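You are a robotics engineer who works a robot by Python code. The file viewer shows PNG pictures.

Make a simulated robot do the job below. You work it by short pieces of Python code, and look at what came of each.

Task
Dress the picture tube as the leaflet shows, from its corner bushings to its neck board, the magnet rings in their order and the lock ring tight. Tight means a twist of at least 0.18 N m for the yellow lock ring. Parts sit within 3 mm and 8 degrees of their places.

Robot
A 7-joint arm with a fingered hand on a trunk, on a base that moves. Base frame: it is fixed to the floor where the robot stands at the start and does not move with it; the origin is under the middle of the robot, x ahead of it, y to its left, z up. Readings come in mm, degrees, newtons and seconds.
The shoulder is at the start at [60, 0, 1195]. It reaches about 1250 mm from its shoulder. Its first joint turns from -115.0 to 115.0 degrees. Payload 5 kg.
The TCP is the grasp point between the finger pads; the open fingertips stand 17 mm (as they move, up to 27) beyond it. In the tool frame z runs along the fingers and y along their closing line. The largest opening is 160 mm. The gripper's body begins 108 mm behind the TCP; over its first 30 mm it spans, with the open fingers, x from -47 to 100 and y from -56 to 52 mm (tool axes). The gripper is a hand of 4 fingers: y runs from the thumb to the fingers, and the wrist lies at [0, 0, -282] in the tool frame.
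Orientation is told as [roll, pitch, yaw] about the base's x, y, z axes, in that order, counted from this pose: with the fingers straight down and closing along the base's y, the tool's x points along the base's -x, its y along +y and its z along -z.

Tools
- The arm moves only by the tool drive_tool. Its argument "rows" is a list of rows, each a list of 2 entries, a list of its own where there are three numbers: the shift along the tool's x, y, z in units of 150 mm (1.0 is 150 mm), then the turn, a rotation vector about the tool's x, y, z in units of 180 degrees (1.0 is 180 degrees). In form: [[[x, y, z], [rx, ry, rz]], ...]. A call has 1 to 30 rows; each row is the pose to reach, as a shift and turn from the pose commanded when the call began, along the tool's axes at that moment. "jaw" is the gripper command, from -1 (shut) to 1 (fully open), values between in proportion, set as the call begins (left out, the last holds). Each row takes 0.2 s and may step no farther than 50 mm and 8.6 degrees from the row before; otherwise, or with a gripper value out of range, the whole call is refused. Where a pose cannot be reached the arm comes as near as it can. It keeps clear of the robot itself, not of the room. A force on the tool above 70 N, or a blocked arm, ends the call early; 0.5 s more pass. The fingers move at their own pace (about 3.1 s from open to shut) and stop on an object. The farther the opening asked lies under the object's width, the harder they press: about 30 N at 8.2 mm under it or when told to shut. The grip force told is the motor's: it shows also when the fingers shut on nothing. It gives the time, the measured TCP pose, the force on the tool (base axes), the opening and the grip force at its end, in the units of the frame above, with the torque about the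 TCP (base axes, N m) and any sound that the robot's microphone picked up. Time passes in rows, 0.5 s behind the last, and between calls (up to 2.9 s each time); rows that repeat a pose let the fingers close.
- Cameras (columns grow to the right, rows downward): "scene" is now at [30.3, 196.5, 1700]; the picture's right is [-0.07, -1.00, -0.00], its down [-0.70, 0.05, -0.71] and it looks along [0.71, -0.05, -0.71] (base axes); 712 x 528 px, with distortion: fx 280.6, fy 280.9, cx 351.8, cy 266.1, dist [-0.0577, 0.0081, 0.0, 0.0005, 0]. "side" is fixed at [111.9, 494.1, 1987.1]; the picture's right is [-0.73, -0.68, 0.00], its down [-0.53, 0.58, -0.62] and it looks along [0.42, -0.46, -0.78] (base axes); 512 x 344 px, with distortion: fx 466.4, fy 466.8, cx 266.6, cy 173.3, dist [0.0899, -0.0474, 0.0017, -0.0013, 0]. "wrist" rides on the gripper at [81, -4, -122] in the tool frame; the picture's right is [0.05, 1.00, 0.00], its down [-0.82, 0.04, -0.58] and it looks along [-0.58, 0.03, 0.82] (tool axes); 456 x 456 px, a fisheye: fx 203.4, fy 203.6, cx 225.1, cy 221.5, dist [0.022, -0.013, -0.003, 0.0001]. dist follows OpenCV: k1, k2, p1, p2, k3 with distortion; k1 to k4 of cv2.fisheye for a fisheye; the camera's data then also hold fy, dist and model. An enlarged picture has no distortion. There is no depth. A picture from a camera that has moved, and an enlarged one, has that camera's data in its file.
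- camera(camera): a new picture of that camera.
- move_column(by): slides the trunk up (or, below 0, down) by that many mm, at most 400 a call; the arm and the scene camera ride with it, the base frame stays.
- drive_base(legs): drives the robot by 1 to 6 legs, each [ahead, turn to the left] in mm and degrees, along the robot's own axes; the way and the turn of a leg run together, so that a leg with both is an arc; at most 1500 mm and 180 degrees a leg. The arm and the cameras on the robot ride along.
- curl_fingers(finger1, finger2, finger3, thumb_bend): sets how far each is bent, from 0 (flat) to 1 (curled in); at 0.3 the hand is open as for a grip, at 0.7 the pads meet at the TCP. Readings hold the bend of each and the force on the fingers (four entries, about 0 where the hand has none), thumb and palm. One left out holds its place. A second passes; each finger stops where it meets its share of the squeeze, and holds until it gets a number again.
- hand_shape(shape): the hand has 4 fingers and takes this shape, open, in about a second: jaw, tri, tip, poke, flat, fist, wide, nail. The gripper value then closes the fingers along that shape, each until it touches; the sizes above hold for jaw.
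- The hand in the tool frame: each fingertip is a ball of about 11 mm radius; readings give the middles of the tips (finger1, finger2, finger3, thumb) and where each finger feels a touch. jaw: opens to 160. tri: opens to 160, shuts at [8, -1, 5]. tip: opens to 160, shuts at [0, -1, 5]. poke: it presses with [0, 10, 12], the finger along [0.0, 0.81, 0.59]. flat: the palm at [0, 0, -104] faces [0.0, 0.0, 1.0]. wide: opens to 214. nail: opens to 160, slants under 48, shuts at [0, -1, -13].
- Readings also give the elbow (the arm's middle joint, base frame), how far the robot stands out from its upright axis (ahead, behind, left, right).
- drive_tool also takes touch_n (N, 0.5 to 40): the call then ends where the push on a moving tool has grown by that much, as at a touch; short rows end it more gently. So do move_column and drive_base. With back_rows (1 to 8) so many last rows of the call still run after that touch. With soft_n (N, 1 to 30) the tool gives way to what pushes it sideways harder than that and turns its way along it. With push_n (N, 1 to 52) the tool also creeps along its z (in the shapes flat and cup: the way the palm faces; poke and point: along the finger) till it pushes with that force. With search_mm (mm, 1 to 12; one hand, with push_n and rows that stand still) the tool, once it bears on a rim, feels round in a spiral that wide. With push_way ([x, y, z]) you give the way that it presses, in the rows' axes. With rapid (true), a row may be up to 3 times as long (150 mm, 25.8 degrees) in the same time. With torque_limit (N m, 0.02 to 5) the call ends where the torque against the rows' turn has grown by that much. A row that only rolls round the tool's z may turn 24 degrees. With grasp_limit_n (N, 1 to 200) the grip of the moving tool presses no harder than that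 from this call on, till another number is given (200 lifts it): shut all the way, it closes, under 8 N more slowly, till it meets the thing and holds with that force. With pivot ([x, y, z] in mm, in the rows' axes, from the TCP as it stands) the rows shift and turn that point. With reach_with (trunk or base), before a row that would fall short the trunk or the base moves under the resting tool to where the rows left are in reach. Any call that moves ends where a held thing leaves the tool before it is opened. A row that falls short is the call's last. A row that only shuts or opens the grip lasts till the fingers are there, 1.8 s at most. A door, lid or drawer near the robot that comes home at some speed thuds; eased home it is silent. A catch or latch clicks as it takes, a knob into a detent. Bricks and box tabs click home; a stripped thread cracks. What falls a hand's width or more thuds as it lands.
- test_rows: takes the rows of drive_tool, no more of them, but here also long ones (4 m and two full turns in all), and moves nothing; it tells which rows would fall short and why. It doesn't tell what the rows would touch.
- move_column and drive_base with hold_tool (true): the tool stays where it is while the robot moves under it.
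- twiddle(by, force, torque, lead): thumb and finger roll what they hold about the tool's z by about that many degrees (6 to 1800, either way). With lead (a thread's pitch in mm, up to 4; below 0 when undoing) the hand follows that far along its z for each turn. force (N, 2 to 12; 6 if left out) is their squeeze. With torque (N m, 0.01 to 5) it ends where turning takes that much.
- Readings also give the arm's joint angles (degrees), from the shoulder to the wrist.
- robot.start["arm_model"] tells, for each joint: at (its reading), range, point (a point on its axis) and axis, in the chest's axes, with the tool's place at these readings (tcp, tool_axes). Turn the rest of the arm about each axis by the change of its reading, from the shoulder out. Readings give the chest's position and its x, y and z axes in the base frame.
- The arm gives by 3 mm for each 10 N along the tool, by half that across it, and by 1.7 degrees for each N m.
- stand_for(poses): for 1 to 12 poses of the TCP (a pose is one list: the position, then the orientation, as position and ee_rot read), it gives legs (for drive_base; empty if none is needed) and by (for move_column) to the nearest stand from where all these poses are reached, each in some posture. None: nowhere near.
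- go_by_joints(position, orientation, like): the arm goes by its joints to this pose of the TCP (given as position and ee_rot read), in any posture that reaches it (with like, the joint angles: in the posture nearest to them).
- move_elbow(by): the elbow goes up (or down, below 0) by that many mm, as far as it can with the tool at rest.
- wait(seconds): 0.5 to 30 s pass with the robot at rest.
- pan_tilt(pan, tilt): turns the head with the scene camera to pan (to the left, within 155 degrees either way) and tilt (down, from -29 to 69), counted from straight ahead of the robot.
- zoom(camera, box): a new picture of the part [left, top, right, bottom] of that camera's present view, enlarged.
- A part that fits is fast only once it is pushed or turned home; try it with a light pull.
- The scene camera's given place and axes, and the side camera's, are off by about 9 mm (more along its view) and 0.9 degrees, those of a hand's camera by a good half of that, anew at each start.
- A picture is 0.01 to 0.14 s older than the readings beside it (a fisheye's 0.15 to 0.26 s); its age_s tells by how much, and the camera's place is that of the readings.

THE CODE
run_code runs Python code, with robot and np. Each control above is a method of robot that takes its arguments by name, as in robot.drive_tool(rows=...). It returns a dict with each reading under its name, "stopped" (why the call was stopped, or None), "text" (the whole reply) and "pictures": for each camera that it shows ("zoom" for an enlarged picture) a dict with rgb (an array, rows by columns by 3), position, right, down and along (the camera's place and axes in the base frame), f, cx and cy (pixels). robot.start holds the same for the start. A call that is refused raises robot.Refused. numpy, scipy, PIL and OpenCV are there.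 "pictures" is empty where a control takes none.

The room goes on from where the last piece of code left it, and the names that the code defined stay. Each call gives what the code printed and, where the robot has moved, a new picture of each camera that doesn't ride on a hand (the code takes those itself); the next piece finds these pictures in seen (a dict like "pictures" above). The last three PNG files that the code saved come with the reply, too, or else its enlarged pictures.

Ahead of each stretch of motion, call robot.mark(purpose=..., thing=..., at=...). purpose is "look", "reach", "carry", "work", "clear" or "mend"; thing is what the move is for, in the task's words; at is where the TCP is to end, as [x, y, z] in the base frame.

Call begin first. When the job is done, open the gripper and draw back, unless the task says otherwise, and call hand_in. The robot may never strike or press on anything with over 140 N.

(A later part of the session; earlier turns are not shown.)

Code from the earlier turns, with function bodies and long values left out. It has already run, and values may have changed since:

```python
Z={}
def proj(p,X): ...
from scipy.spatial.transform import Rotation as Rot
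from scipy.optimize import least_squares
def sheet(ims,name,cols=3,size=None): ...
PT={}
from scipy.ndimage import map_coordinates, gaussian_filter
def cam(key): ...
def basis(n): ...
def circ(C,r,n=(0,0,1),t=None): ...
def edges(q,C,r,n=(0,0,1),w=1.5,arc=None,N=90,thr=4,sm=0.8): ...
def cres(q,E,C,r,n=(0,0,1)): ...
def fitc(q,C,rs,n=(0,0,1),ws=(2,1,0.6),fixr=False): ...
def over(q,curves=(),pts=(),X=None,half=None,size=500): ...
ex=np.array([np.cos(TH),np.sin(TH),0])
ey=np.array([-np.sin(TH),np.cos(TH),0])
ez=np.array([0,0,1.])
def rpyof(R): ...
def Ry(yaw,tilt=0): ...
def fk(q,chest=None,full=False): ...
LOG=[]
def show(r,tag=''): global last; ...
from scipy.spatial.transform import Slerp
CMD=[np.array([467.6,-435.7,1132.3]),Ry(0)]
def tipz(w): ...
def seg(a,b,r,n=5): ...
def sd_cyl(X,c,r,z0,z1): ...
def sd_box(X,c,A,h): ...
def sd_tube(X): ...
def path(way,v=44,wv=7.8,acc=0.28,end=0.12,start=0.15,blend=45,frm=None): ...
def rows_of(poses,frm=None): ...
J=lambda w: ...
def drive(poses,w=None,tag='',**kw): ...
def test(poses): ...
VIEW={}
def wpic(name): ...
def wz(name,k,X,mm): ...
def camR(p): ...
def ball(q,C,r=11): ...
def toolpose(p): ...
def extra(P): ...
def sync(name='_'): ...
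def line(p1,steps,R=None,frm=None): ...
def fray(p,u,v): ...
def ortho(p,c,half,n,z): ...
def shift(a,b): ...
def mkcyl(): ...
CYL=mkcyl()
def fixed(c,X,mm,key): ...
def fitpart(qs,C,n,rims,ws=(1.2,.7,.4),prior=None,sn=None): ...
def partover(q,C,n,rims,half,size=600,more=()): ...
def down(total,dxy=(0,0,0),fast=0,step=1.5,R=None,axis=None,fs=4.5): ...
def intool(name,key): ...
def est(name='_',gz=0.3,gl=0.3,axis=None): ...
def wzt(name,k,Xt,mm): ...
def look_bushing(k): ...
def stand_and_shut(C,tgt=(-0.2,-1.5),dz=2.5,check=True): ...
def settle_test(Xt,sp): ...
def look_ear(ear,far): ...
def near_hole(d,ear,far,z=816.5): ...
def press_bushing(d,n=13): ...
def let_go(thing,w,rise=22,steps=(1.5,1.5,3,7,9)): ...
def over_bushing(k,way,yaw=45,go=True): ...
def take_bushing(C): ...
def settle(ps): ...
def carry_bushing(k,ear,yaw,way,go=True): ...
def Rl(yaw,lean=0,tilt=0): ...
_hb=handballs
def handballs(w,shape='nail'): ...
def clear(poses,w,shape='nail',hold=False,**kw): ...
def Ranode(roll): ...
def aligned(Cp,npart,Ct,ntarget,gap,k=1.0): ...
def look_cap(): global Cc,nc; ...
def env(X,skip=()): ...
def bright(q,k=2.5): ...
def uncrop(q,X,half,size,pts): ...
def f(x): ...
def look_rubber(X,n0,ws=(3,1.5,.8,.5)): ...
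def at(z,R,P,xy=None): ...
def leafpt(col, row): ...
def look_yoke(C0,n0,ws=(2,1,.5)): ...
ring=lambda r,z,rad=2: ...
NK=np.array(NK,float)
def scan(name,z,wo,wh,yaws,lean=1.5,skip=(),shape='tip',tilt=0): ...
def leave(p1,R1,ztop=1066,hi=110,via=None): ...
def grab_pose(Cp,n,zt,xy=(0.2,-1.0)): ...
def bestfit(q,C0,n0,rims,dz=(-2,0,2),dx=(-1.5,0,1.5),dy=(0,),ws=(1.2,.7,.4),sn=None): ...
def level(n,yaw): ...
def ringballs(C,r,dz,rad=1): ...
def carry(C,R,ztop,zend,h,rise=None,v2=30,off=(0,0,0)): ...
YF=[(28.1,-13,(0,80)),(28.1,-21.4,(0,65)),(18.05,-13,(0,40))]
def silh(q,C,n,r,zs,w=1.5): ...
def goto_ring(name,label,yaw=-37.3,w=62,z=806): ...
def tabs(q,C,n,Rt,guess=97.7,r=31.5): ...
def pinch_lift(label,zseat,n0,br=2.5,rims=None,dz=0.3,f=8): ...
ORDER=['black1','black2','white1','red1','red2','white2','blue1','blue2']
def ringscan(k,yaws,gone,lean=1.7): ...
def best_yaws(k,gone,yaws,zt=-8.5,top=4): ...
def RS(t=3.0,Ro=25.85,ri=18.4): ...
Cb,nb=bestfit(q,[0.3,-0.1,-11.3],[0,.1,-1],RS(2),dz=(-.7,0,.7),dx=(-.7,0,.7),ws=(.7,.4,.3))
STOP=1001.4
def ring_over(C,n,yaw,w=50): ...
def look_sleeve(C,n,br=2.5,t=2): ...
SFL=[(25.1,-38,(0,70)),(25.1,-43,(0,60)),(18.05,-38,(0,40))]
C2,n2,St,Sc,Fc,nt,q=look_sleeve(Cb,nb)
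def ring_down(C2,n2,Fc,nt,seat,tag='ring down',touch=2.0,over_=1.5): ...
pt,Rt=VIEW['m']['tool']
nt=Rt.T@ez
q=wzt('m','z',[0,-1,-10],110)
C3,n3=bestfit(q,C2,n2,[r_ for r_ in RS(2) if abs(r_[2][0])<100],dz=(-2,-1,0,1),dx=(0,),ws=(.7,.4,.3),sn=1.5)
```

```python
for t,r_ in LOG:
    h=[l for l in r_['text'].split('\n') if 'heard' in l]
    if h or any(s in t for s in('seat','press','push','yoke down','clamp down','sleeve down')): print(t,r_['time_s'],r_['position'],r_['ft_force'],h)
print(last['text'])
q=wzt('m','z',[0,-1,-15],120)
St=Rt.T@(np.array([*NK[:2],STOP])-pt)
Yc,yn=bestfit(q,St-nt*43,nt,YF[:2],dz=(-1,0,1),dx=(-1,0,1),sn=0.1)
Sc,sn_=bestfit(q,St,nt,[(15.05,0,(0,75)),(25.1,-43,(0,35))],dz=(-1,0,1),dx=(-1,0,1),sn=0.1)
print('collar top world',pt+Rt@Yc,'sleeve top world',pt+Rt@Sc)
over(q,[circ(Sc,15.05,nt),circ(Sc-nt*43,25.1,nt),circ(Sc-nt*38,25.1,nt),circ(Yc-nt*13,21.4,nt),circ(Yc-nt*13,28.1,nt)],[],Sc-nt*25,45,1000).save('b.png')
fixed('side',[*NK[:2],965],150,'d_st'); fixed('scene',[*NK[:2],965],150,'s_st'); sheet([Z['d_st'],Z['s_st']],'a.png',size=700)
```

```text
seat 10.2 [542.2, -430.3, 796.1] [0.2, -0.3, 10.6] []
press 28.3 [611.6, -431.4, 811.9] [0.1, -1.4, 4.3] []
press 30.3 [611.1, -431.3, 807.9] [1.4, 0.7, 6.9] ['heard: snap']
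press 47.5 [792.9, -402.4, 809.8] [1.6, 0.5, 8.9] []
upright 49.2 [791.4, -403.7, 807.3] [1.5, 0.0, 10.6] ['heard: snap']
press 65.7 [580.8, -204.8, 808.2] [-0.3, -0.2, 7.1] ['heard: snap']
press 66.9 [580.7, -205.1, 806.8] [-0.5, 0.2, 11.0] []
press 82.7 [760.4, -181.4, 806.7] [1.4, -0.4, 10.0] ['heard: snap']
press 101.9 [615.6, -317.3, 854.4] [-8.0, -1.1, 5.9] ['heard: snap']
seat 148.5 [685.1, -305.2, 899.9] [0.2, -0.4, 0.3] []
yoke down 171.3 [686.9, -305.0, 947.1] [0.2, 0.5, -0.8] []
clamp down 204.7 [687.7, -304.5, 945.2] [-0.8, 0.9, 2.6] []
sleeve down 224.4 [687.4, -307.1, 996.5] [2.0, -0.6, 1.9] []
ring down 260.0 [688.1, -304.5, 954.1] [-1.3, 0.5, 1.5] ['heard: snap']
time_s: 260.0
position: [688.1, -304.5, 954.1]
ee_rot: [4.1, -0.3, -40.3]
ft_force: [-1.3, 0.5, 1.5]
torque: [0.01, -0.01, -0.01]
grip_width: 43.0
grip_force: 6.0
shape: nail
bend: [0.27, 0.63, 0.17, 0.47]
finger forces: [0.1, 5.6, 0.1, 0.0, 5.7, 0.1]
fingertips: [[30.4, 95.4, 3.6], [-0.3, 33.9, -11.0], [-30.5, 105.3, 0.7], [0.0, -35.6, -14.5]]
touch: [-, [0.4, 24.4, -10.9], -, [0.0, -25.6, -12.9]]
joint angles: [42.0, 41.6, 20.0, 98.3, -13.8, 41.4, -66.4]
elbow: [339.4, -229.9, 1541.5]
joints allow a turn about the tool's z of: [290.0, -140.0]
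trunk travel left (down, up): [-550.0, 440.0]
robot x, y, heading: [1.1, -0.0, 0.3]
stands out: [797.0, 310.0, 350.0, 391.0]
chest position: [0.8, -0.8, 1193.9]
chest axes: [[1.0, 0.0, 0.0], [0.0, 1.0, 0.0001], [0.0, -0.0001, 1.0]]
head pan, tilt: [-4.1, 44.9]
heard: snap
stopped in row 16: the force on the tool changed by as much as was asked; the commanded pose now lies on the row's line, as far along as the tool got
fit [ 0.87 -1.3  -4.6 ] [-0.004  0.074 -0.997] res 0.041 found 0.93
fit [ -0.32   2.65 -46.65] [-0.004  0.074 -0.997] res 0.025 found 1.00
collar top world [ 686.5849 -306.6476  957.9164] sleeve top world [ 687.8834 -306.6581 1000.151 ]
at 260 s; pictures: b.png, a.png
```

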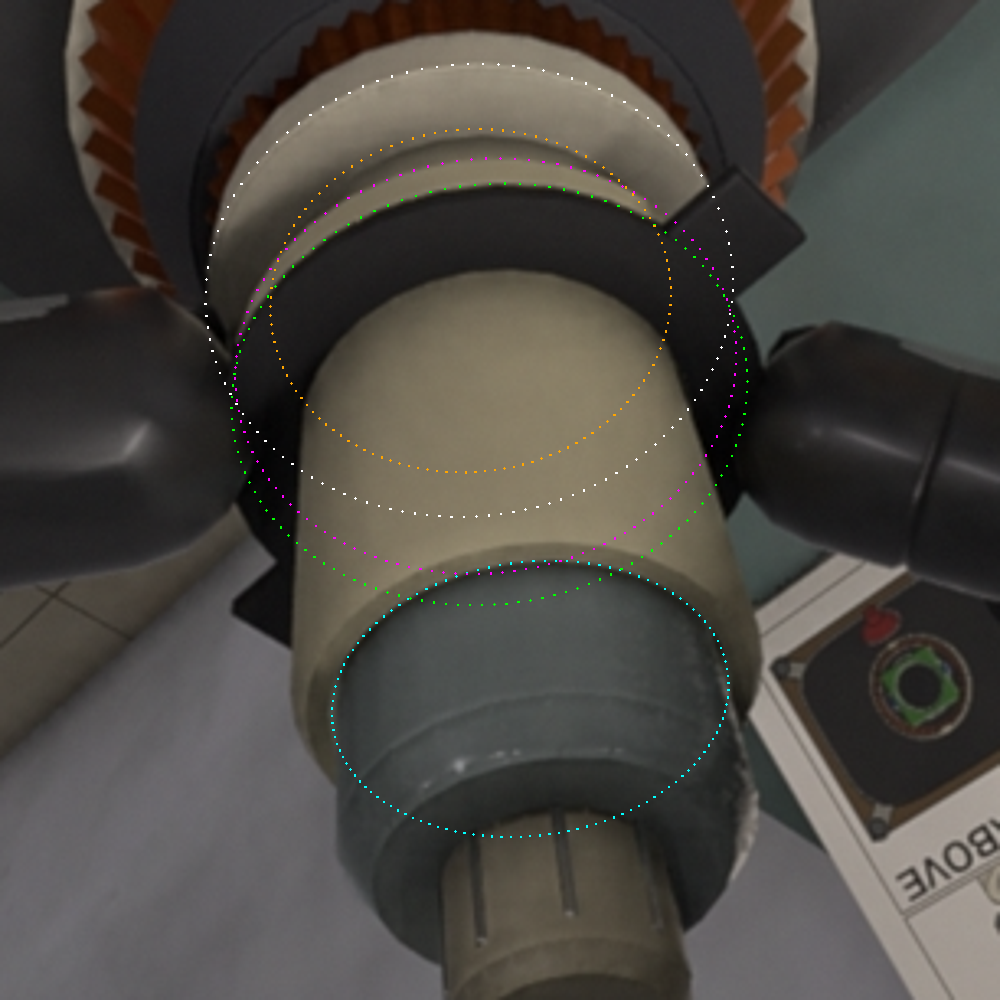

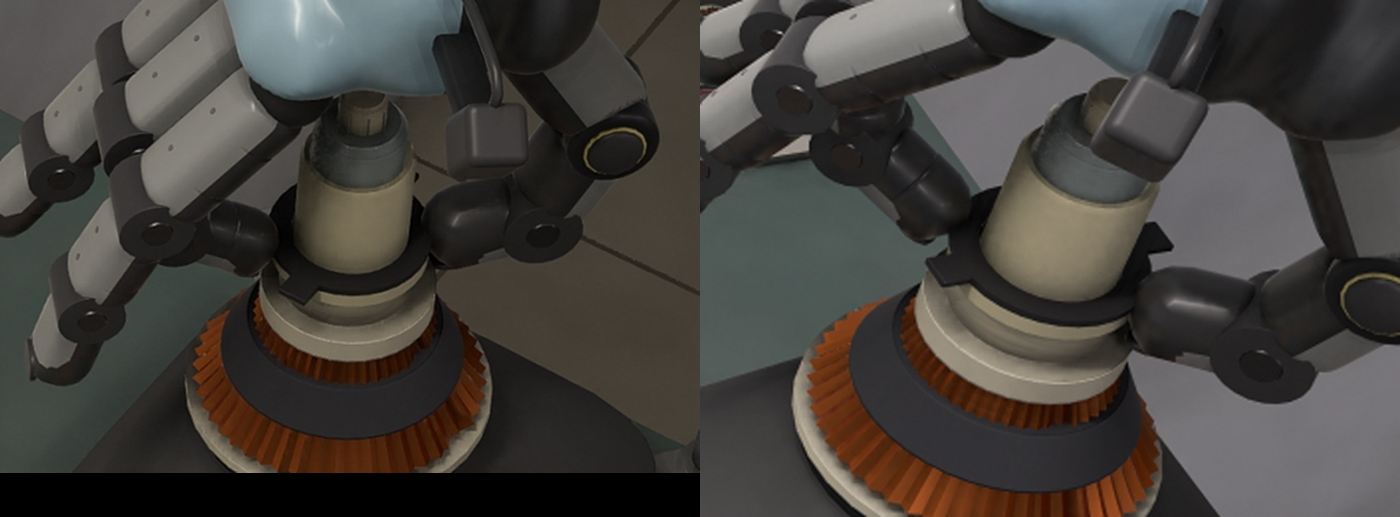

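```python
r=let_go('first black magnet ring',58,rise=22,steps=(0.5,1.5,4,8,8))
def look_stack(zt,t=2,br=1.6,name='a.png',tab=True):
    pt,Rt=est('m'); nt=Rt.T@ez; Ct=Rt.T@(np.array([*NK[:2],zt])-pt); q=wzt('m','z',Ct,110)
    C,n=bestfit(q,Ct,nt,[(25.85,0,(90,20)),(25.85,0,(-90,20)),(25.85,0,(-115,10)),(25.85,0,(115,10)),(18.4,0,(0,60))],dz=(-1,0,1),dx=(0,),ws=(.9,.5,.3),sn=.5)
    print('top ring world',(pt+Rt@C).round(1),'tabs',tabs(q,C,n,Rt) if tab else '')
    tb=[C+Rt.T@(s*(ey*rr+ex*w_)) for s in(1,-1) for rr in(26,29,32,35) for w_ in(-4.8,4.8)]
    over(bright(q,br),[circ(C,25.85,n),circ(C,18.4,n)]+([np.array(tb)] if tab else []),[],C,50,900).save(name); return C,n
C4,n4=look_stack(964.5)
_hb0=_hb
def _hb(w,shape='nail'):
    B=_hb0(w,shape)
    if shape!='jaw': B['idle']=np.array([b for s in(30,-30) for b in seg((s,124,-14),(s,42,-104),11.5,10)],float)
    return B
def best_yaws(k,gone,yaws,zt=-9.2,top=3,leans=(1.7,2.5,3.3)):
    out=[]
    for y in yaws:
        for lean in leans:
            R=Rl(y,lean); p=PT[k]-R@np.array([0,-0.3,zt+(lean-1.7)*.3])
            sk=[k,'ped_'+k,'pedb_'+k,'table','ringboard']+gone
            a=clear((p,R),50,'nail',skip=sk,n=6); b=clear((p+[0,0,6],R),42,'nail',hold=True,skip=sk+['ped'],n=1)
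            sa=min((x[0]+(2 if x[2].startswith('ped') else 0),x[1],x[2]) for x in a)
            out.append((round(min(sa[0],b[0][0]),1),y,lean,sa,b[0][:3]))
    out.sort(reverse=True); seen_=[]
    for o in out:
        if all(abs(o[1]-s)>8 for s in seen_): print(k,o); seen_.append(o[1])
        if len(seen_)>=top: break
Y=list(range(-100,-21,2))+list(range(38,101,2))
for i,k in enumerate(ORDER):
    if i: best_yaws(k,ORDER[:i],Y if 'white' not in k else list(range(-100,101,2)))
```

```text
let go t 262.4 pos [688.8, -306.1, 975.7] rot [4.1, -0.3, -40.2] F [-0.4, -0.1, 0.0] T [0.01, 0.0, 0.02] w 58.2 gf 0.0 ff [0.0, 0.0, 0.0, 0.0, 0.1, 0.1] stop None
    joints allow a turn about the tool's z of: [290.0, -140.0]
   read-cmd [0.2 0.  0.7] [-0.2  -0.04  0.07] tips [0.1, 39.6, -3.6] [0.4, -42.0, -7.4] q [42.4, 40.0, 20.5, 98.0, -13.2, 43.3, -66.7] chest [0.7, -0.7, 1194.0]
   meas [ 688.42 -306.96  974.75] meas-cmd [-0.22 -0.81 -0.22] [-0.15 -0.08  0.06] -> cmd [ 688.57 -306.39  974.91]
fit [ 0.64 -1.46 10.73] [ 0.035  0.08  -0.996] res 0.133 found 0.46
top ring world [ 687.6 -306.8  964. ] tabs [ 89.9 100.8]
black2 (4.8, 62, 1.7, (4.8, 'fingers', 'red1tab-1'), (9.3, 'fingers', 'red1'))
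black2 (3.3, 52, 1.7, (3.3, 'fingers', 'white1'), (6.6, 'idle', 'white2'))
black2 (3.2, -32, 3.3, (4.9, 'idle', 'blue1tab-1'), (3.2, 'idle', 'white2'))
white1 (10.6, -40, 1.7, (10.6, 'fingers', 'blue2tab-1'), (10.6, 'idle', 'red1'))
white1 (5.0, 50, 3.3, (5.9, 'idle', 'white2'), (5.0, 'idle', 'blue2tab1'))
white1 (2.6, -50, 1.7, (2.6, 'fingers', 'blue2tab-1'), (7.3, 'fingers', 'blue2'))
red1 (7.4, -22, 1.7, (7.4, 'fingers', 'blue2'), (9.8, 'idle', 'blue1'))
red1 (6.2, 98, 3.3, (6.2, 'fingers', 'ped_black2'), (7.3, 'idle', 'blue2tab1'))
red1 (5.0, -56, 1.7, (5.0, 'fingers', 'blue2tab1'), (11.7, 'fingers', 'blue2tab1'))
red2 (10.5, 48, 1.7, (10.5, 'fingers', 'ped_black1'), (13.6, 'fingers', 'white2'))
red2 (8.2, 58, 1.7, (8.2, 'fingers', 'blue1tab-1'), (11.9, 'fingers', 'blue1'))
red2 (8.0, -30, 2.5, (8.1, 'fingers', 'white2'), (8.0, 'idle', 'blue1tab1'))
white2 (12.3, 62, 1.7, (12.3, 'fingers', 'ped_black1'), (60.5, 'pinch', 'blue1tab-1'))
white2 (12.1, 42, 1.7, (12.1, 'fingers', 'ped_red1'), (58.6, 'fingers', 'blue2tab1'))
white2 (10.2, 52, 1.7, (10.2, 'fingers', 'ped_red1'), (66.3, 'pinch', 'blue1tab-1'))
blue1 (21.8, 54, 3.3, (21.8, 'fingers', 'ped_black1'), (67.9, 'fingers', 'plug'))
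blue1 (15.9, 64, 3.3, (15.9, 'fingers', 'ped_red2'), (61.9, 'fingers', 'plug'))
blue1 (14.1, 44, 1.7, (14.1, 'fingers', 'ped_black1'), (76.0, 'fingers', 'plug'))
blue2 (12.4, 62, 1.7, (12.4, 'fingers', 'earNL'), (14.5, 'fingers', 'earNL'))
blue2 (11.1, -36, 3.3, (11.1, 'idle', 'ped_red1'), (66.9, 'pinch', 'tubeboard'))
blue2 (9.6, -62, 3.3, (9.6, 'fingers', 'ped_white1'), (58.5, 'idle', 'seat_earNL'))
at 262 s; pictures: scene, side, a.png
```

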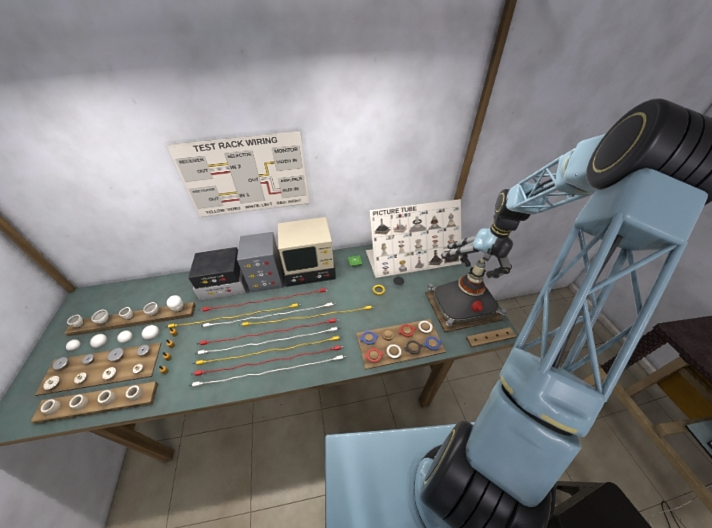

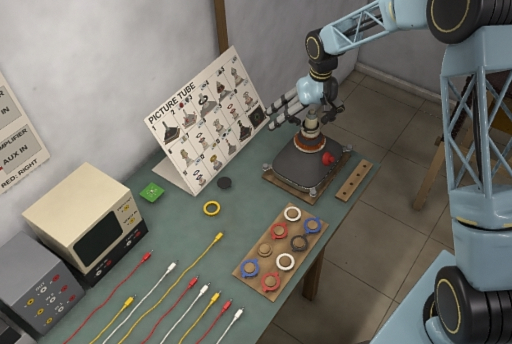

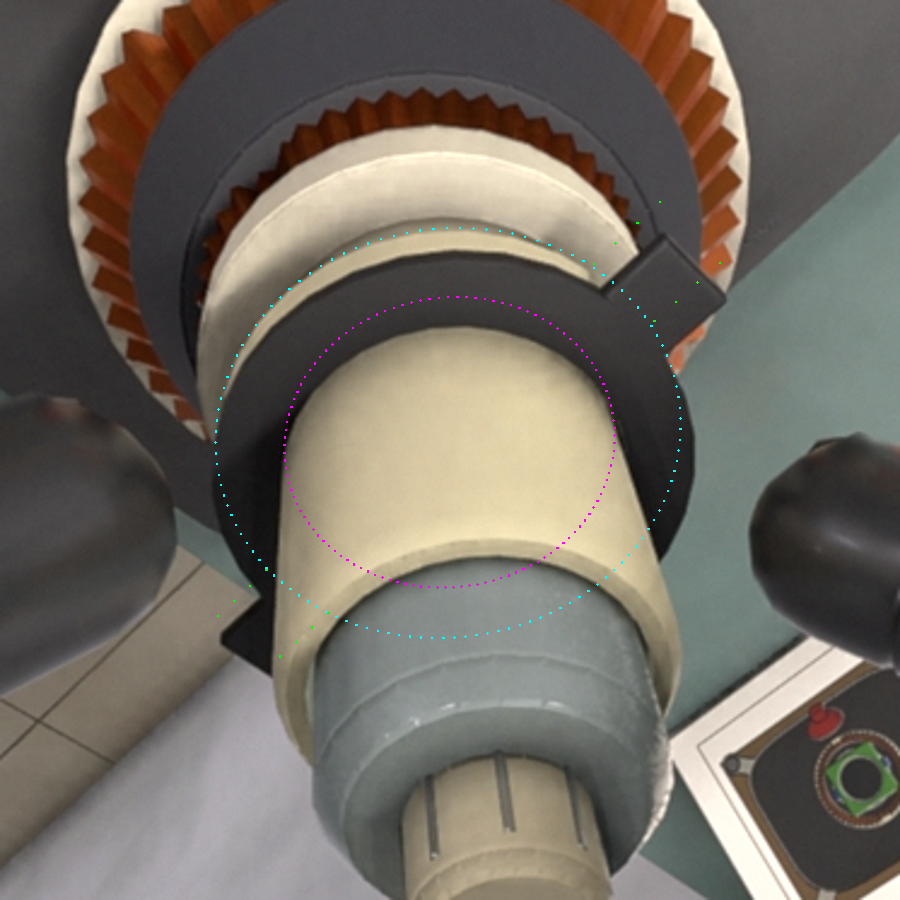

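```python
C4,n4=look_stack(964.5)
CYL['seat_rings']=(NK,25.9,963,966)
def goto_ring(name,label,yaw,lean,w=52.8,zt=9.0,shape='nail'):
    R=Rl(yaw,lean); W=PT[name]+[-0.9,-0.4,0]; p=W-R@np.array([0,-0.3,-9.2])+[0,0,9.2+zt]
    way=leave(p,R,ztop=1052); ps=settle(path(way,start=0.3,end=0.1)); c=clear(path(way,v=6,wv=2)[3:],50,shape,n=3); print(len(ps),c)
    assert c[0][0]>6
    t=robot.test_rows(rows=rows_of(ps[:30]))['text']; assert t.startswith('every row'),t
    robot.mark(purpose='reach',thing=label,at=(p-[0,0,9.2+zt]).round().tolist())
    r=drive(ps,w=w,tag='to '+name)
    pt,Rt=est('m'); Ct=Rt.T@(W-pt); nt=Rt.T@ez; q=wzt('m','z',Ct,110)
    C,n=bestfit(q,Ct,nt,RP,dy=(-1.5,0,1.5),dz=(-1,1),sn=.5); print('exp',Ct.round(2),'world',(pt+Rt@C).round(1),'tabs',tabs(q,C,n,Rt))
    partover(bright(q,1.5),C,n,RP,54,900).save('b.png'); return C,n
RP=[(25.85,-2,(0,28)),(25.85,0,(180,28)),(18.4,0,(0,100)),(25.85,0,(130,14)),(25.85,0,(-130,14)),(25.85,-2,(-50,14)),(25.85,-2,(50,14))]
Cm,nm=goto_ring('black2','second black magnet ring',-32,3.2)
```

```text
meas [ 688.42 -306.96  974.75] meas-cmd [-0.15 -0.57 -0.16] [-0.12 -0.06  0.04] -> cmd [ 688.52 -306.56  974.86]
fit [ 0.72 -1.34 11.58] [-0.005  0.055 -0.998] res 0.203 found 0.57
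top ring world [ 687.7 -306.7  963.2] tabs [ 90.4 102.5]
18 [(6.1, 'pinch', 'seat_sleeve', 0), (9.4, 'pinch', 'neck', 0), (12.5, 'pinch', 'black2', 87)]
to black2 t 266.1 pos [512.1, -59.1, 789.0] rot [3.3, 0.3, -32.0] F [-0.7, -0.4, 0.1] T [0.0, -0.02, -0.01] w 53.1 gf 0.0 ff [0.0, 0.0, 0.1, 0.0, 0.0, 0.1] stop None
    joints allow a turn about the tool's z of: [320.0, -180.0]
   read-cmd [-0.3  1.4  1.7] [ 0.24  0.2  -0.  ] tips [0.0, 37.4, -7.9] [0.1, -39.0, -10.4] q [15.3, 43.8, 6.4, 132.4, -22.2, 3.2, -46.5] chest [0.7, -0.7, 1194.0]
   meas [512.14 -60.06 788.53] meas-cmd [-0.27  0.43  1.24] [0.22 0.14 0.02] -> cmd [512.33 -60.36 787.66]
fit [-0.04 -2.08  9.59] [ 0.003  0.06  -0.998] res 0.036 found 0.81
exp [-0.33 -1.53  9.76] world [511.4 -61.5 778.4] tabs [97.7 97.8]
at 266 s; pictures: scene, side, a.png, b.png
```

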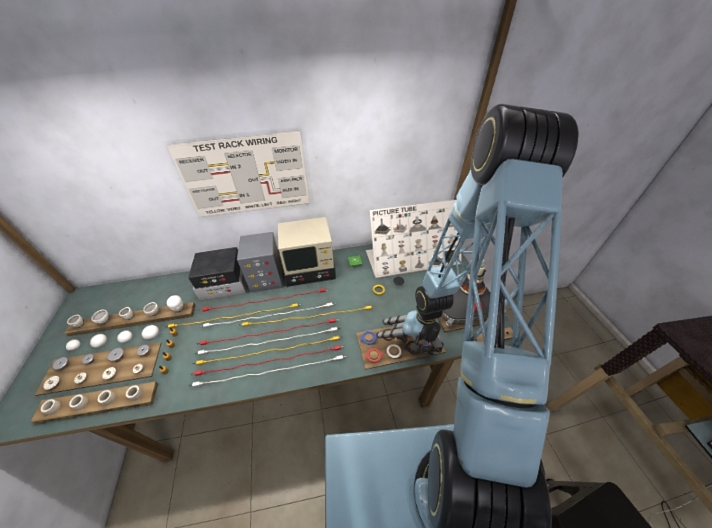

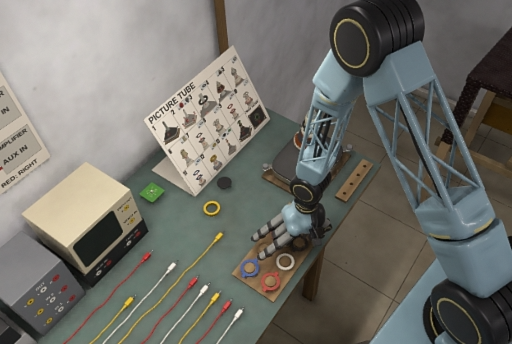

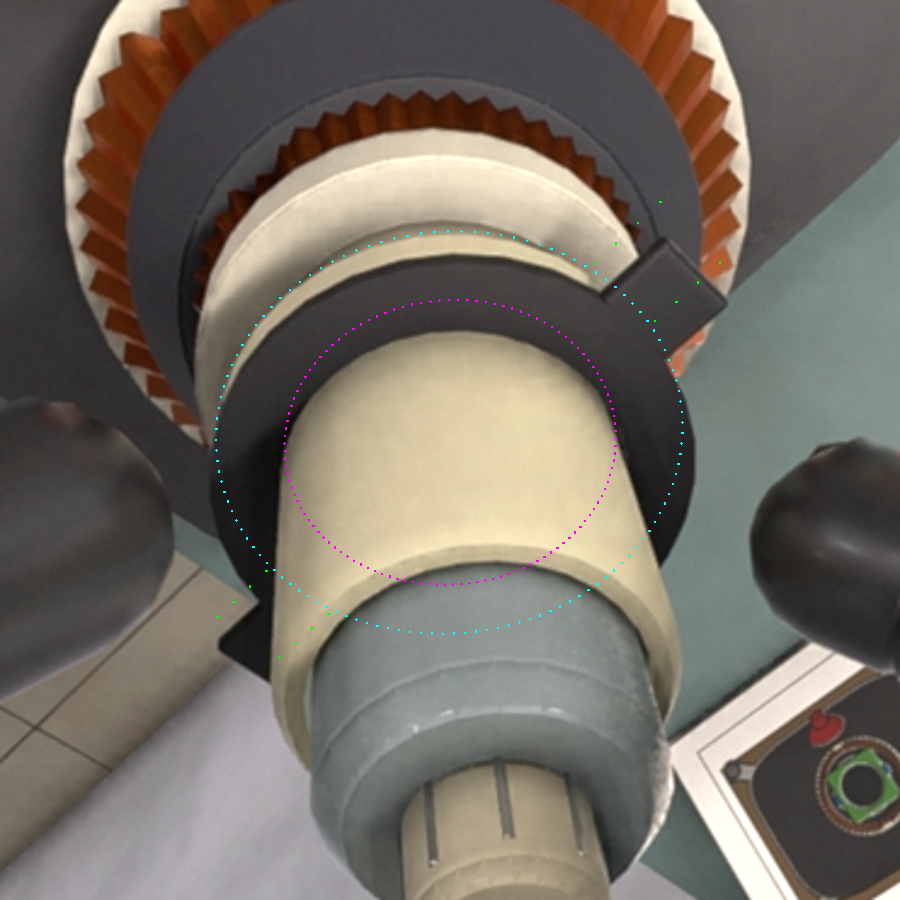

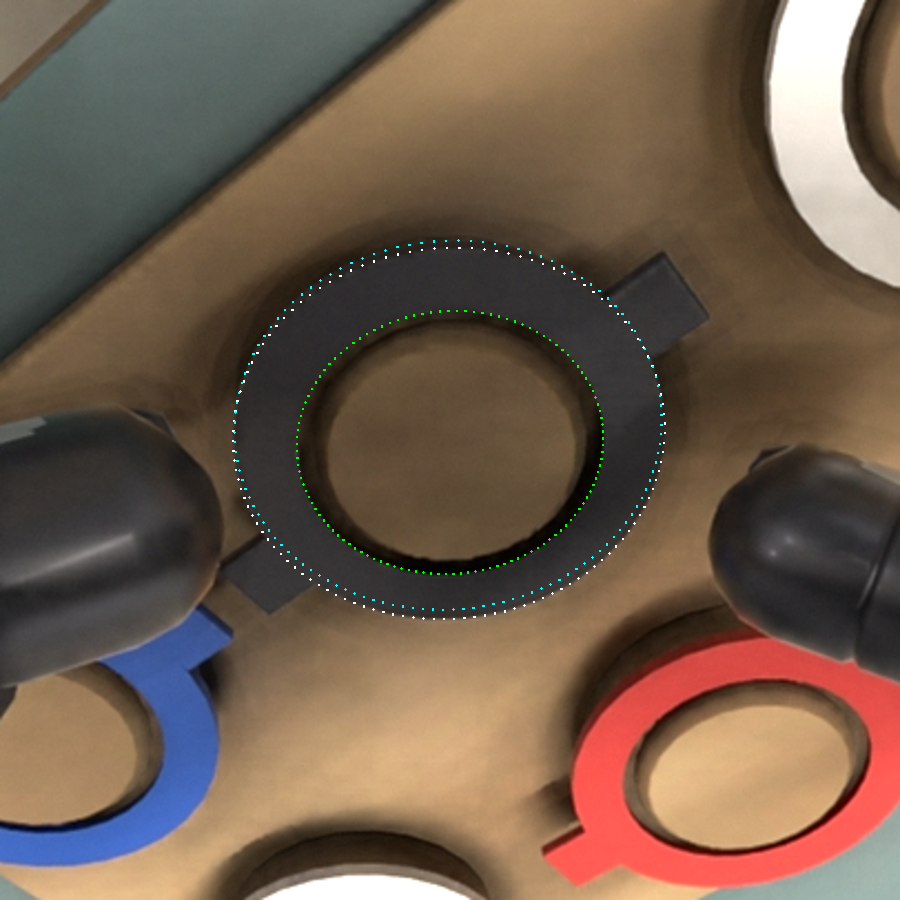

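```python
def stack_view(extra=(),name='a.png',zc=975,half=62):
    X=np.array([*NK[:2],zc]); fixed('side',X,2.3*half,'d_st'); fixed('scene',X,2.3*half,'s_st'); A=np.array([*NK[:2],0.])
    cs=[circ(A+ez*1026.7,6.85),circ(A+ez*1001,15.05),circ(A+ez*958,25.1),circ(A+ez*945,28.1)]+list(extra)
    sheet([over(bright(cam(k),1.6),cs,[],X,half,750) for k in('d_st','s_st')],name)
A=np.array([*NK[:2],0.])
stack_view([circ(A+ez*965,25.85),np.array([A+ez*965+s*(ey*rr+ex*w_) for s in(1,-1) for rr in(26,29,32,35) for w_ in(-4.8,4.8)])])
```

```text
at 266 s; pictures: a.png
```

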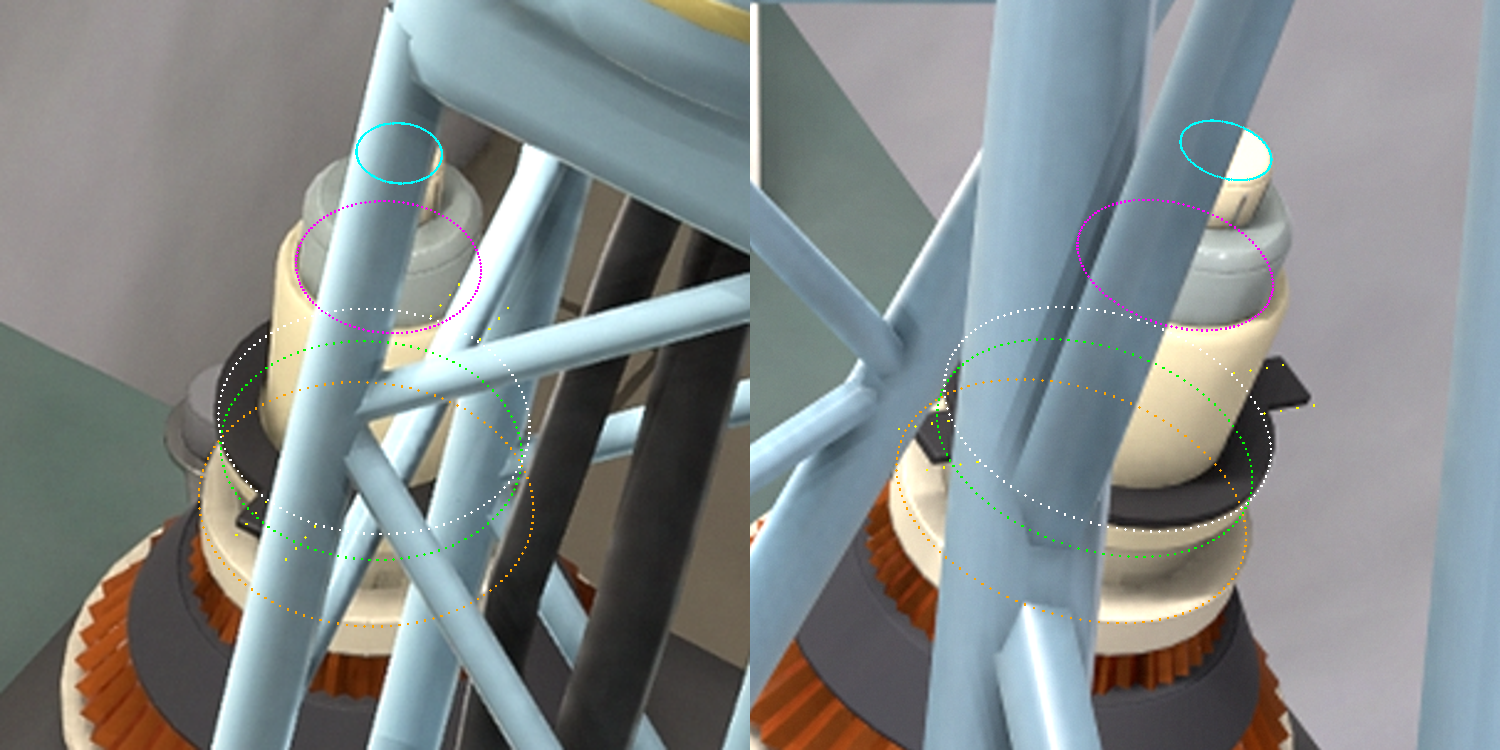

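```python
def pick_ring(C,n,name,label,zt=-9.0,f=8,t=2):
    d=grab_pose(C,n,zt,(0.0,-0.3))
    r=drive(line(CMD[0]+d,[5,5,4,2.5,1.3,.7]),tag='down to ring',touch_n=2)
    pt,Rt=est('m',gz=1 if r['stopped'] else .3)
    q=wzt('m','z',[0,-1,-8],100); C2,n2=bestfit(q,[0,-0.3,zt],n,RP,dy=(-1,1),dz=(-1,0,1,2),sn=.5)
    partover(bright(q,1.5),C2,n2,RP,48,900).save('a.png')
    if not(-11.5<C2[2]<-7.3 and abs(C2[0])<1.6): print('NOT PINCHED'); return None
    return finish_pick(C2,n2,name,label,f,t)
def finish_pick(C2,n2,name,label,f=8,t=2):
    r=drive([(CMD[0].copy(),CMD[1])],tag='pinch',jaw=-1,grasp_limit_n=f)
    robot.mark(purpose='carry',thing=label,at=[687,-306,958])
    r=drive(settle(line(CMD[0]+[0,0,26],[6,9,8,3])),tag='lift')
    pt,Rt=est('m'); q=wzt('m','z',[0,-1,-8],100)
    C3,n3=bestfit(q,C2,n2,RS(t),dy=(-1,1),dz=(-3,-1.5,0,1.5,3),ws=(1.2,.7,.4,.3)); print('tabs',tabs(q,C3,n3,Rt))
    partover(bright(q,1.5),C3,n3,RS(t)[:4],48,900).save('b.png')
    for k in list(CYL):
        if k.startswith(name): CYL.pop(k)
    return C3,n3
H=pick_ring(Cm,nm,'black2','second black magnet ring',zt=-8.7)
```

```text
down to ring t 268.1 pos [512.7, -61.1, 771.1] rot [3.3, 0.2, -32.0] F [0.7, 0.9, 1.1] T [-0.02, 0.05, 0.01] w 53.1 gf 0.1 ff [0.1, 0.0, 0.0, 0.1, 0.7, 0.0] stop stopped in row 6: the force on the tool changed by as much as was asked; the commanded pose now lies on the row's line, as far along as the tool got
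    touch: [-, -, -, [-4.3, -32.7, 4.6]]
    joints allow a turn about the tool's z of: [320.0, -180.0]
    stopped in row 6: the force on the tool changed by as much as was asked; the commanded pose now lies on the row's line, as far along as the tool got
   read-cmd [ 0.8 -0.1  1.8] [ 0.15  0.09 -0.  ] tips [0.0, 37.4, -7.9] [0.1, -39.0, -10.4] q [14.2, 46.0, 5.2, 131.8, -22.3, 1.4, -46.4] chest [0.8, -0.6, 1194.0]
   meas [513.16 -61.2  770.48] meas-cmd [ 1.21 -0.19  1.17] [0.17 0.06 0.02] -> cmd [512.31 -61.07 770.48]
fit [ 0.1  -0.34 -7.46] [ 0.001  0.059 -0.998] res 0.033 found 0.80
pinch t 269.0 pos [512.7, -61.1, 771.1] rot [3.4, 0.2, -32.0] F [-0.1, 0.0, 1.8] T [0.02, -0.02, -0.02] w 46.0 gf 4.9 ff [0.0, 1.8, 0.0, 0.1, 1.3, 0.0] stop None
    mean force: [0.68, 0.1, 0.2]
    touch: [-, [0.1, 25.4, -5.6], -, [-1.0, -25.7, -9.6]]
    joints allow a turn about the tool's z of: [320.0, -180.0]
   read-cmd [ 0.4 -0.   0.6] [ 0.2   0.02 -0.01] tips [1.0, 31.7, -12.0] [0.9, -36.7, -11.8] q [14.3, 46.0, 5.2, 131.8, -22.4, 1.4, -46.4] chest [0.8, -0.6, 1194.0]
lift t 270.3 pos [512.2, -59.8, 797.1] rot [3.4, 0.2, -32.0] F [0.2, -0.9, 0.4] T [0.01, -0.04, 0.04] w 40.9 gf 4.6 ff [0.0, 8.0, 0.1, 0.0, 4.2, 0.1] stop None
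    touch: [-, [1.1, 26.4, -2.4], -, [-0.8, -23.9, -11.5]]
    joints allow a turn about the tool's z of: [310.0, -180.0]
   read-cmd [-0.1  1.3  0.6] [ 0.2   0.02 -0.01] tips [0.0, 30.9, -10.6] [0.4, -34.2, -13.4] q [15.9, 42.6, 7.0, 132.8, -22.4, 4.0, -46.5] chest [0.8, -0.6, 1194.0]
   meas [511.38 -60.57 796.51] meas-cmd [-0.93  0.5   0.03] [ 0.16  0.05 -0.03] -> cmd [512.03 -60.92 796.49]
fit [ 0.43  1.05 -8.65] [-0.022  0.156 -0.988] res 0.065 found 0.85
tabs [100.   99.1]
at 270 s; pictures: scene, side, a.png, b.png
```

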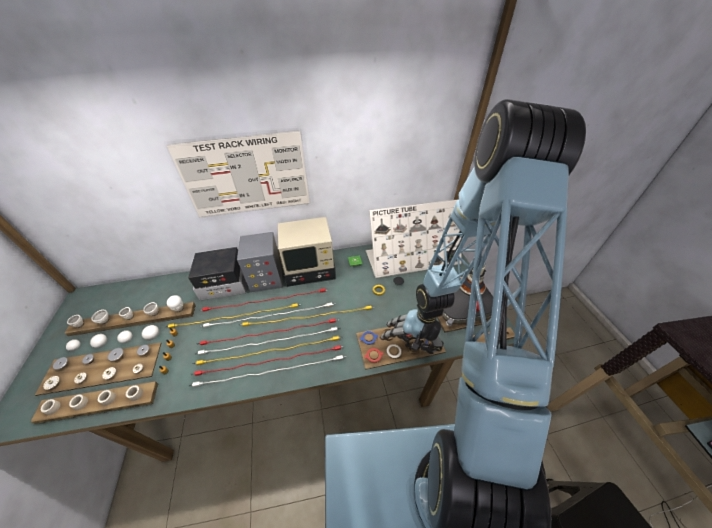

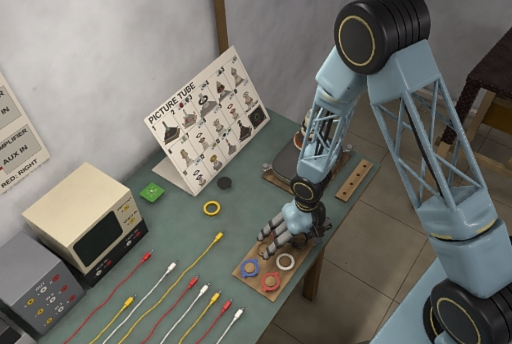

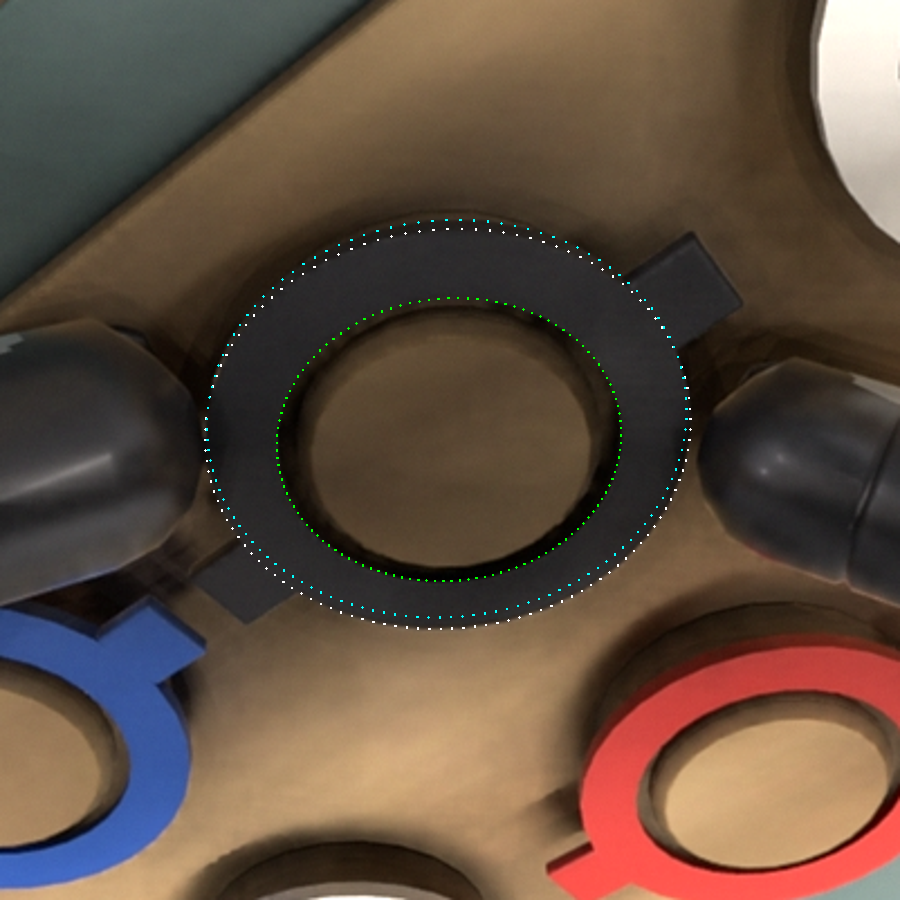

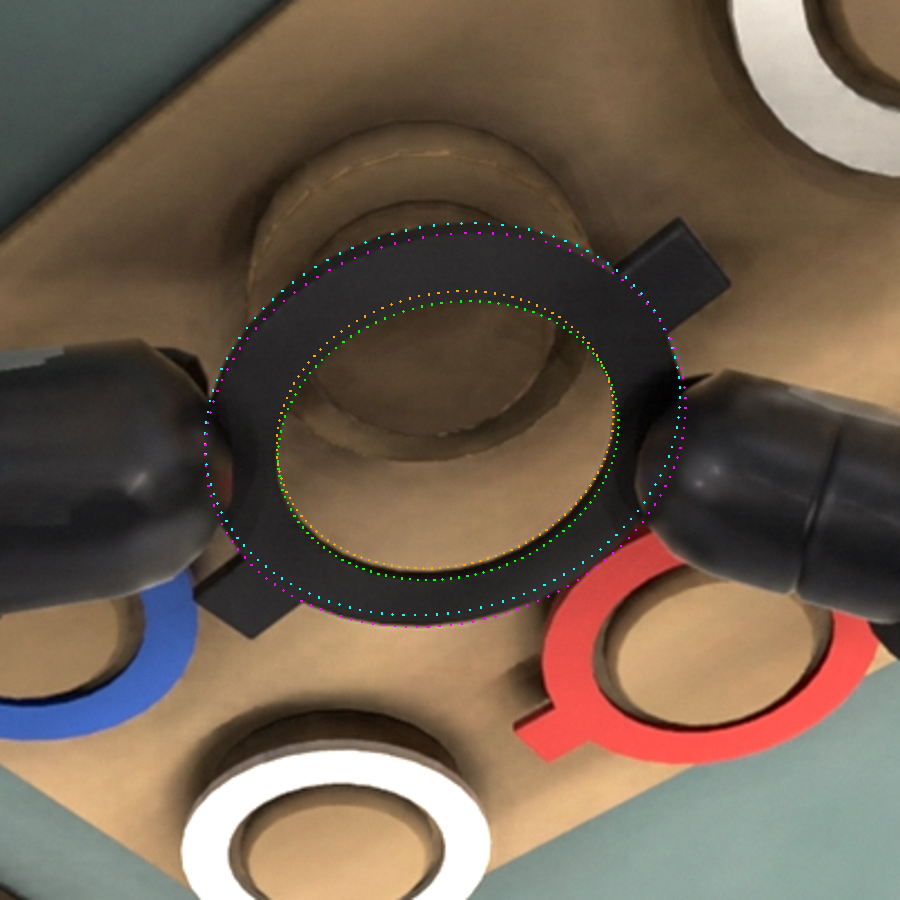

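```python
Cb,nb=H
SFL=[(15.05,0,(90,12)),(15.05,0,(-90,12)),(25.1,-43,(0,50)),(18.4,-36,(0,40))]
SFL=[(25.1,-43,(0,50)),(25.85,-38,(0,30)),(18.2,-36,(0,40))]
r=ring_over(Cb,nb,-33.8,w=44)
C2,n2,St,Sc,Fc,nt,q=look_sleeve(Cb,nb)
```

```text
20 [(3.1, 'held', 'seat_sleeve', 85), (3.5, 'held', 'neck', 82), (5.2, 'pinch', 'neck', 85), (7.9, 'pinch', 'seat_sleeve', 85), (10.6, 'held', 'spigot', 80), (11.5, 'pinch', 'spigot', 82)]
ring over sleeve t 274.7 pos [688.8, -304.4, 1001.5] rot [8.8, -1.3, -34.1] F [0.7, 1.1, 0.1] T [0.02, -0.01, 0.04] w 40.2 gf 4.7 ff [0.0, 8.6, 0.0, 0.0, 4.3, 0.1] stop None
    touch: [-, [0.6, 24.4, -2.9], -, [-1.0, -25.0, -11.2]]
    joints allow a turn about the tool's z of: [300.0, -130.0]
   read-cmd [0.8 2.5 1.2] [-0.13  0.03 -0.21] tips [0.7, 31.0, -12.4] [0.0, -34.1, -13.7] q [49.8, 39.2, 28.3, 98.6, -12.8, 44.1, -74.4] chest [0.8, -0.7, 1194.0]
   meas [ 688.21 -305.21 1000.47] meas-cmd [0.21 1.66 0.17] [-0.09  0.05 -0.14] -> cmd [ 688.06 -306.37 1000.35]
fit [-0.07  0.35 -7.59] [-0.009  0.142 -0.99 ] res 0.039 found 0.83
spigot exp [ -0.43   2.77 -26.13] seen [  0.2    3.64 -26.01] 0.045
fit [-3.57 -0.22  7.51] [-0.021  0.154 -0.988] res 0.049 found 0.77
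pose offset [ 0.04 -0.45 -0.07] height 6.6
spigot offset [0.66 0.42 0.05] height -18.7
stack offset [-3.82  1.73  0.35] height 14.9
tabs [97.5 96.2] tilt 1.0
at 275 s; pictures: scene, side, b.png
```

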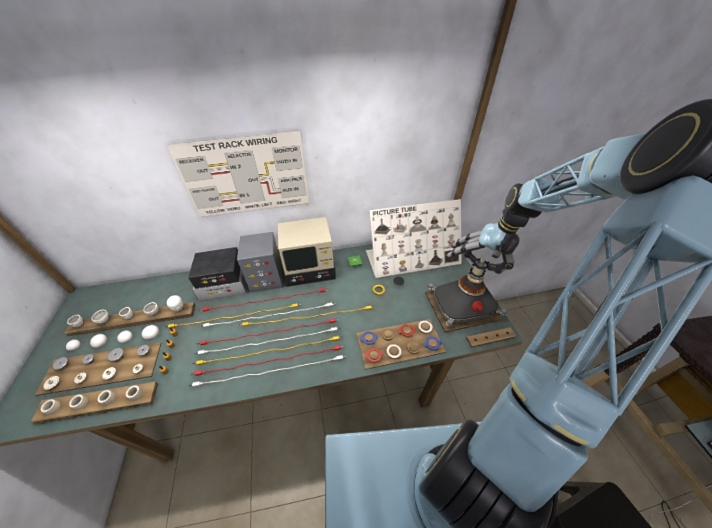

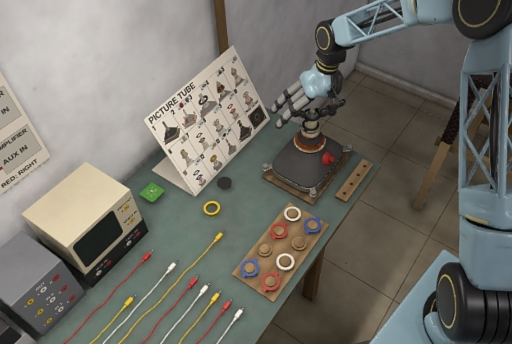

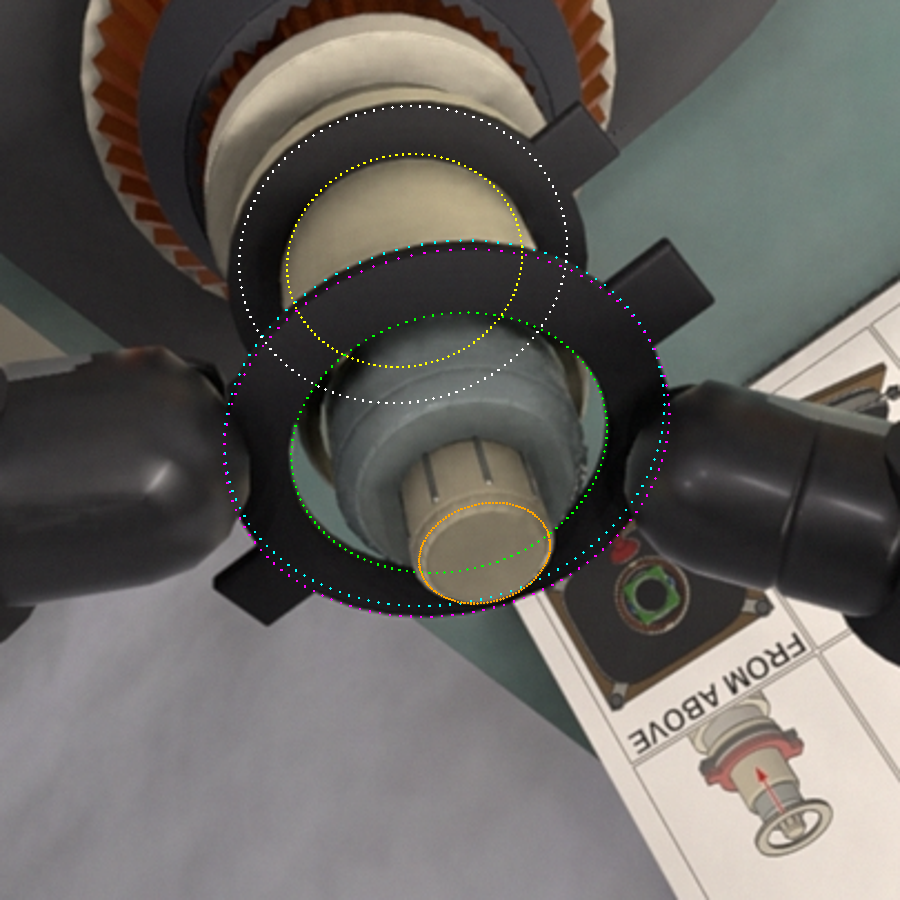

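```python
def fitaxis(q,A0,n,rims,ws=(1.2,.7,.4)):
    """A0: the axis point at z=1000 (tool frame); rims [(r,z world,arc)]; only its place is free"""
    A=np.array(A0,float)
    for w in ws:
        Es=[(r,z,edges(q,A+n*(z-1000),r,n,w,arc,N=50)) for r,z,arc in rims]
        f=lambda x: np.concatenate([cres(q,E,A+x+n*(z-1000),r,n) for r,z,E in Es if len(E)]+[(A+x-A0)*0.15])
        s=least_squares(f,np.zeros(3),loss='cauchy',f_scale=0.2); A=A+s.x
    return A,float(np.median(np.abs(s.fun)))
def zprofile(q,A,n,r,z0,z1,arc=(0,20)):
    """heights at which a rim of radius r on the axis meets edges"""
    a,b,_=basis(n); v=q['position']-A; t=np.arctan2(v@b,v@a)+np.radians(arc[0]+np.linspace(-arc[1],arc[1],41)); zs=np.arange(z0,z1,.1)
    img=gaussian_filter(q['rgb'].astype(float),(.6,.6,0)); G=np.array([proj(q,circ(A+n*(z-1000),r,n,t)) for z in zs])
    V=np.stack([map_coordinates(img[...,c],[G[...,1],G[...,0]],order=3,mode='nearest') for c in range(3)],-1).mean(1)
    g=np.linalg.norm(np.gradient(V,.1,axis=0),axis=1); pk=[i for i in range(1,len(g)-1) if g[i]>g[i-1] and g[i]>=g[i+1] and g[i]>3]
    return [(round(zs[i],1),int(g[i]),int(V[max(i-8,0)].mean()),int(V[min(i+8,len(g)-1)].mean())) for i in pk]
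AX=[(6.85,1026.7,(180,75)),(28.1,945.6,(0,70)),(28.1,937.2,(0,60))]
pt,Rt=VIEW['m']['tool']; A0=Rt.T@(np.array([*NK[:2],1000])-pt)
q=wzt('m','z',[0,-1,10],130)
A1,e=fitaxis(q,A0,nt,AX); print(A0,A1,e)
for r_ in (25.85,25.1,21.4,18.05): print(r_,zprofile(q,A1,nt,r_,940,975))
k=(C2-A1)@nt; print('offset',A1+nt*k-C2,k)
over(bright(q,1.5),[circ(A1+nt*(z-1000),r_,nt) for r_,z,_ in AX]+[circ(A1+nt*(965.6-1000),25.85,nt),circ(A1+nt*(958.6-1000),25.1,nt)],[],A1-nt*20,55,1000).save('b.png')
```

```text
[ 0.1375 -1.3264  0.2076] [ 0.8358 -0.8584  0.1767] 0.05982014007169089
25.85 [(np.float64(943.1), 3, 144, 141), (np.float64(948.2), 4, 133, 129), (np.float64(955.9), 9, 106, 98), (np.float64(960.0), 23, 86, 67), (np.float64(962.6), 41, 69, 103), (np.float64(967.5), 71, 101, 44), (np.float64(969.8), 9, 34, 40)]
25.1 [(np.float64(940.8), 3, 144, 141), (np.float64(945.9), 4, 134, 129), (np.float64(953.9), 9, 106, 97), (np.float64(957.9), 24, 86, 67), (np.float64(960.6), 41, 70, 103), (np.float64(965.6), 71, 99, 42), (np.float64(967.8), 9, 34, 39)]
21.4 [(np.float64(943.8), 9, 105, 97), (np.float64(947.7), 24, 86, 66), (np.float64(950.5), 37, 71, 102), (np.float64(955.9), 67, 97, 42), (np.float64(958.2), 9, 34, 39), (np.float64(973.4), 3, 31, 30)]
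18.05 [(np.float64(941.5), 34, 73, 101), (np.float64(947.2), 62, 95, 44), (np.float64(949.7), 8, 34, 39), (np.float64(965.6), 3, 31, 30), (np.float64(967.6), 46, 34, 69), (np.float64(970.7), 8, 77, 84), (np.float64(973.4), 6, 88, 94)]
offset [ 0.7363  0.0042 -0.0151] 7.8820224073590035
at 275 s; pictures: b.png
```

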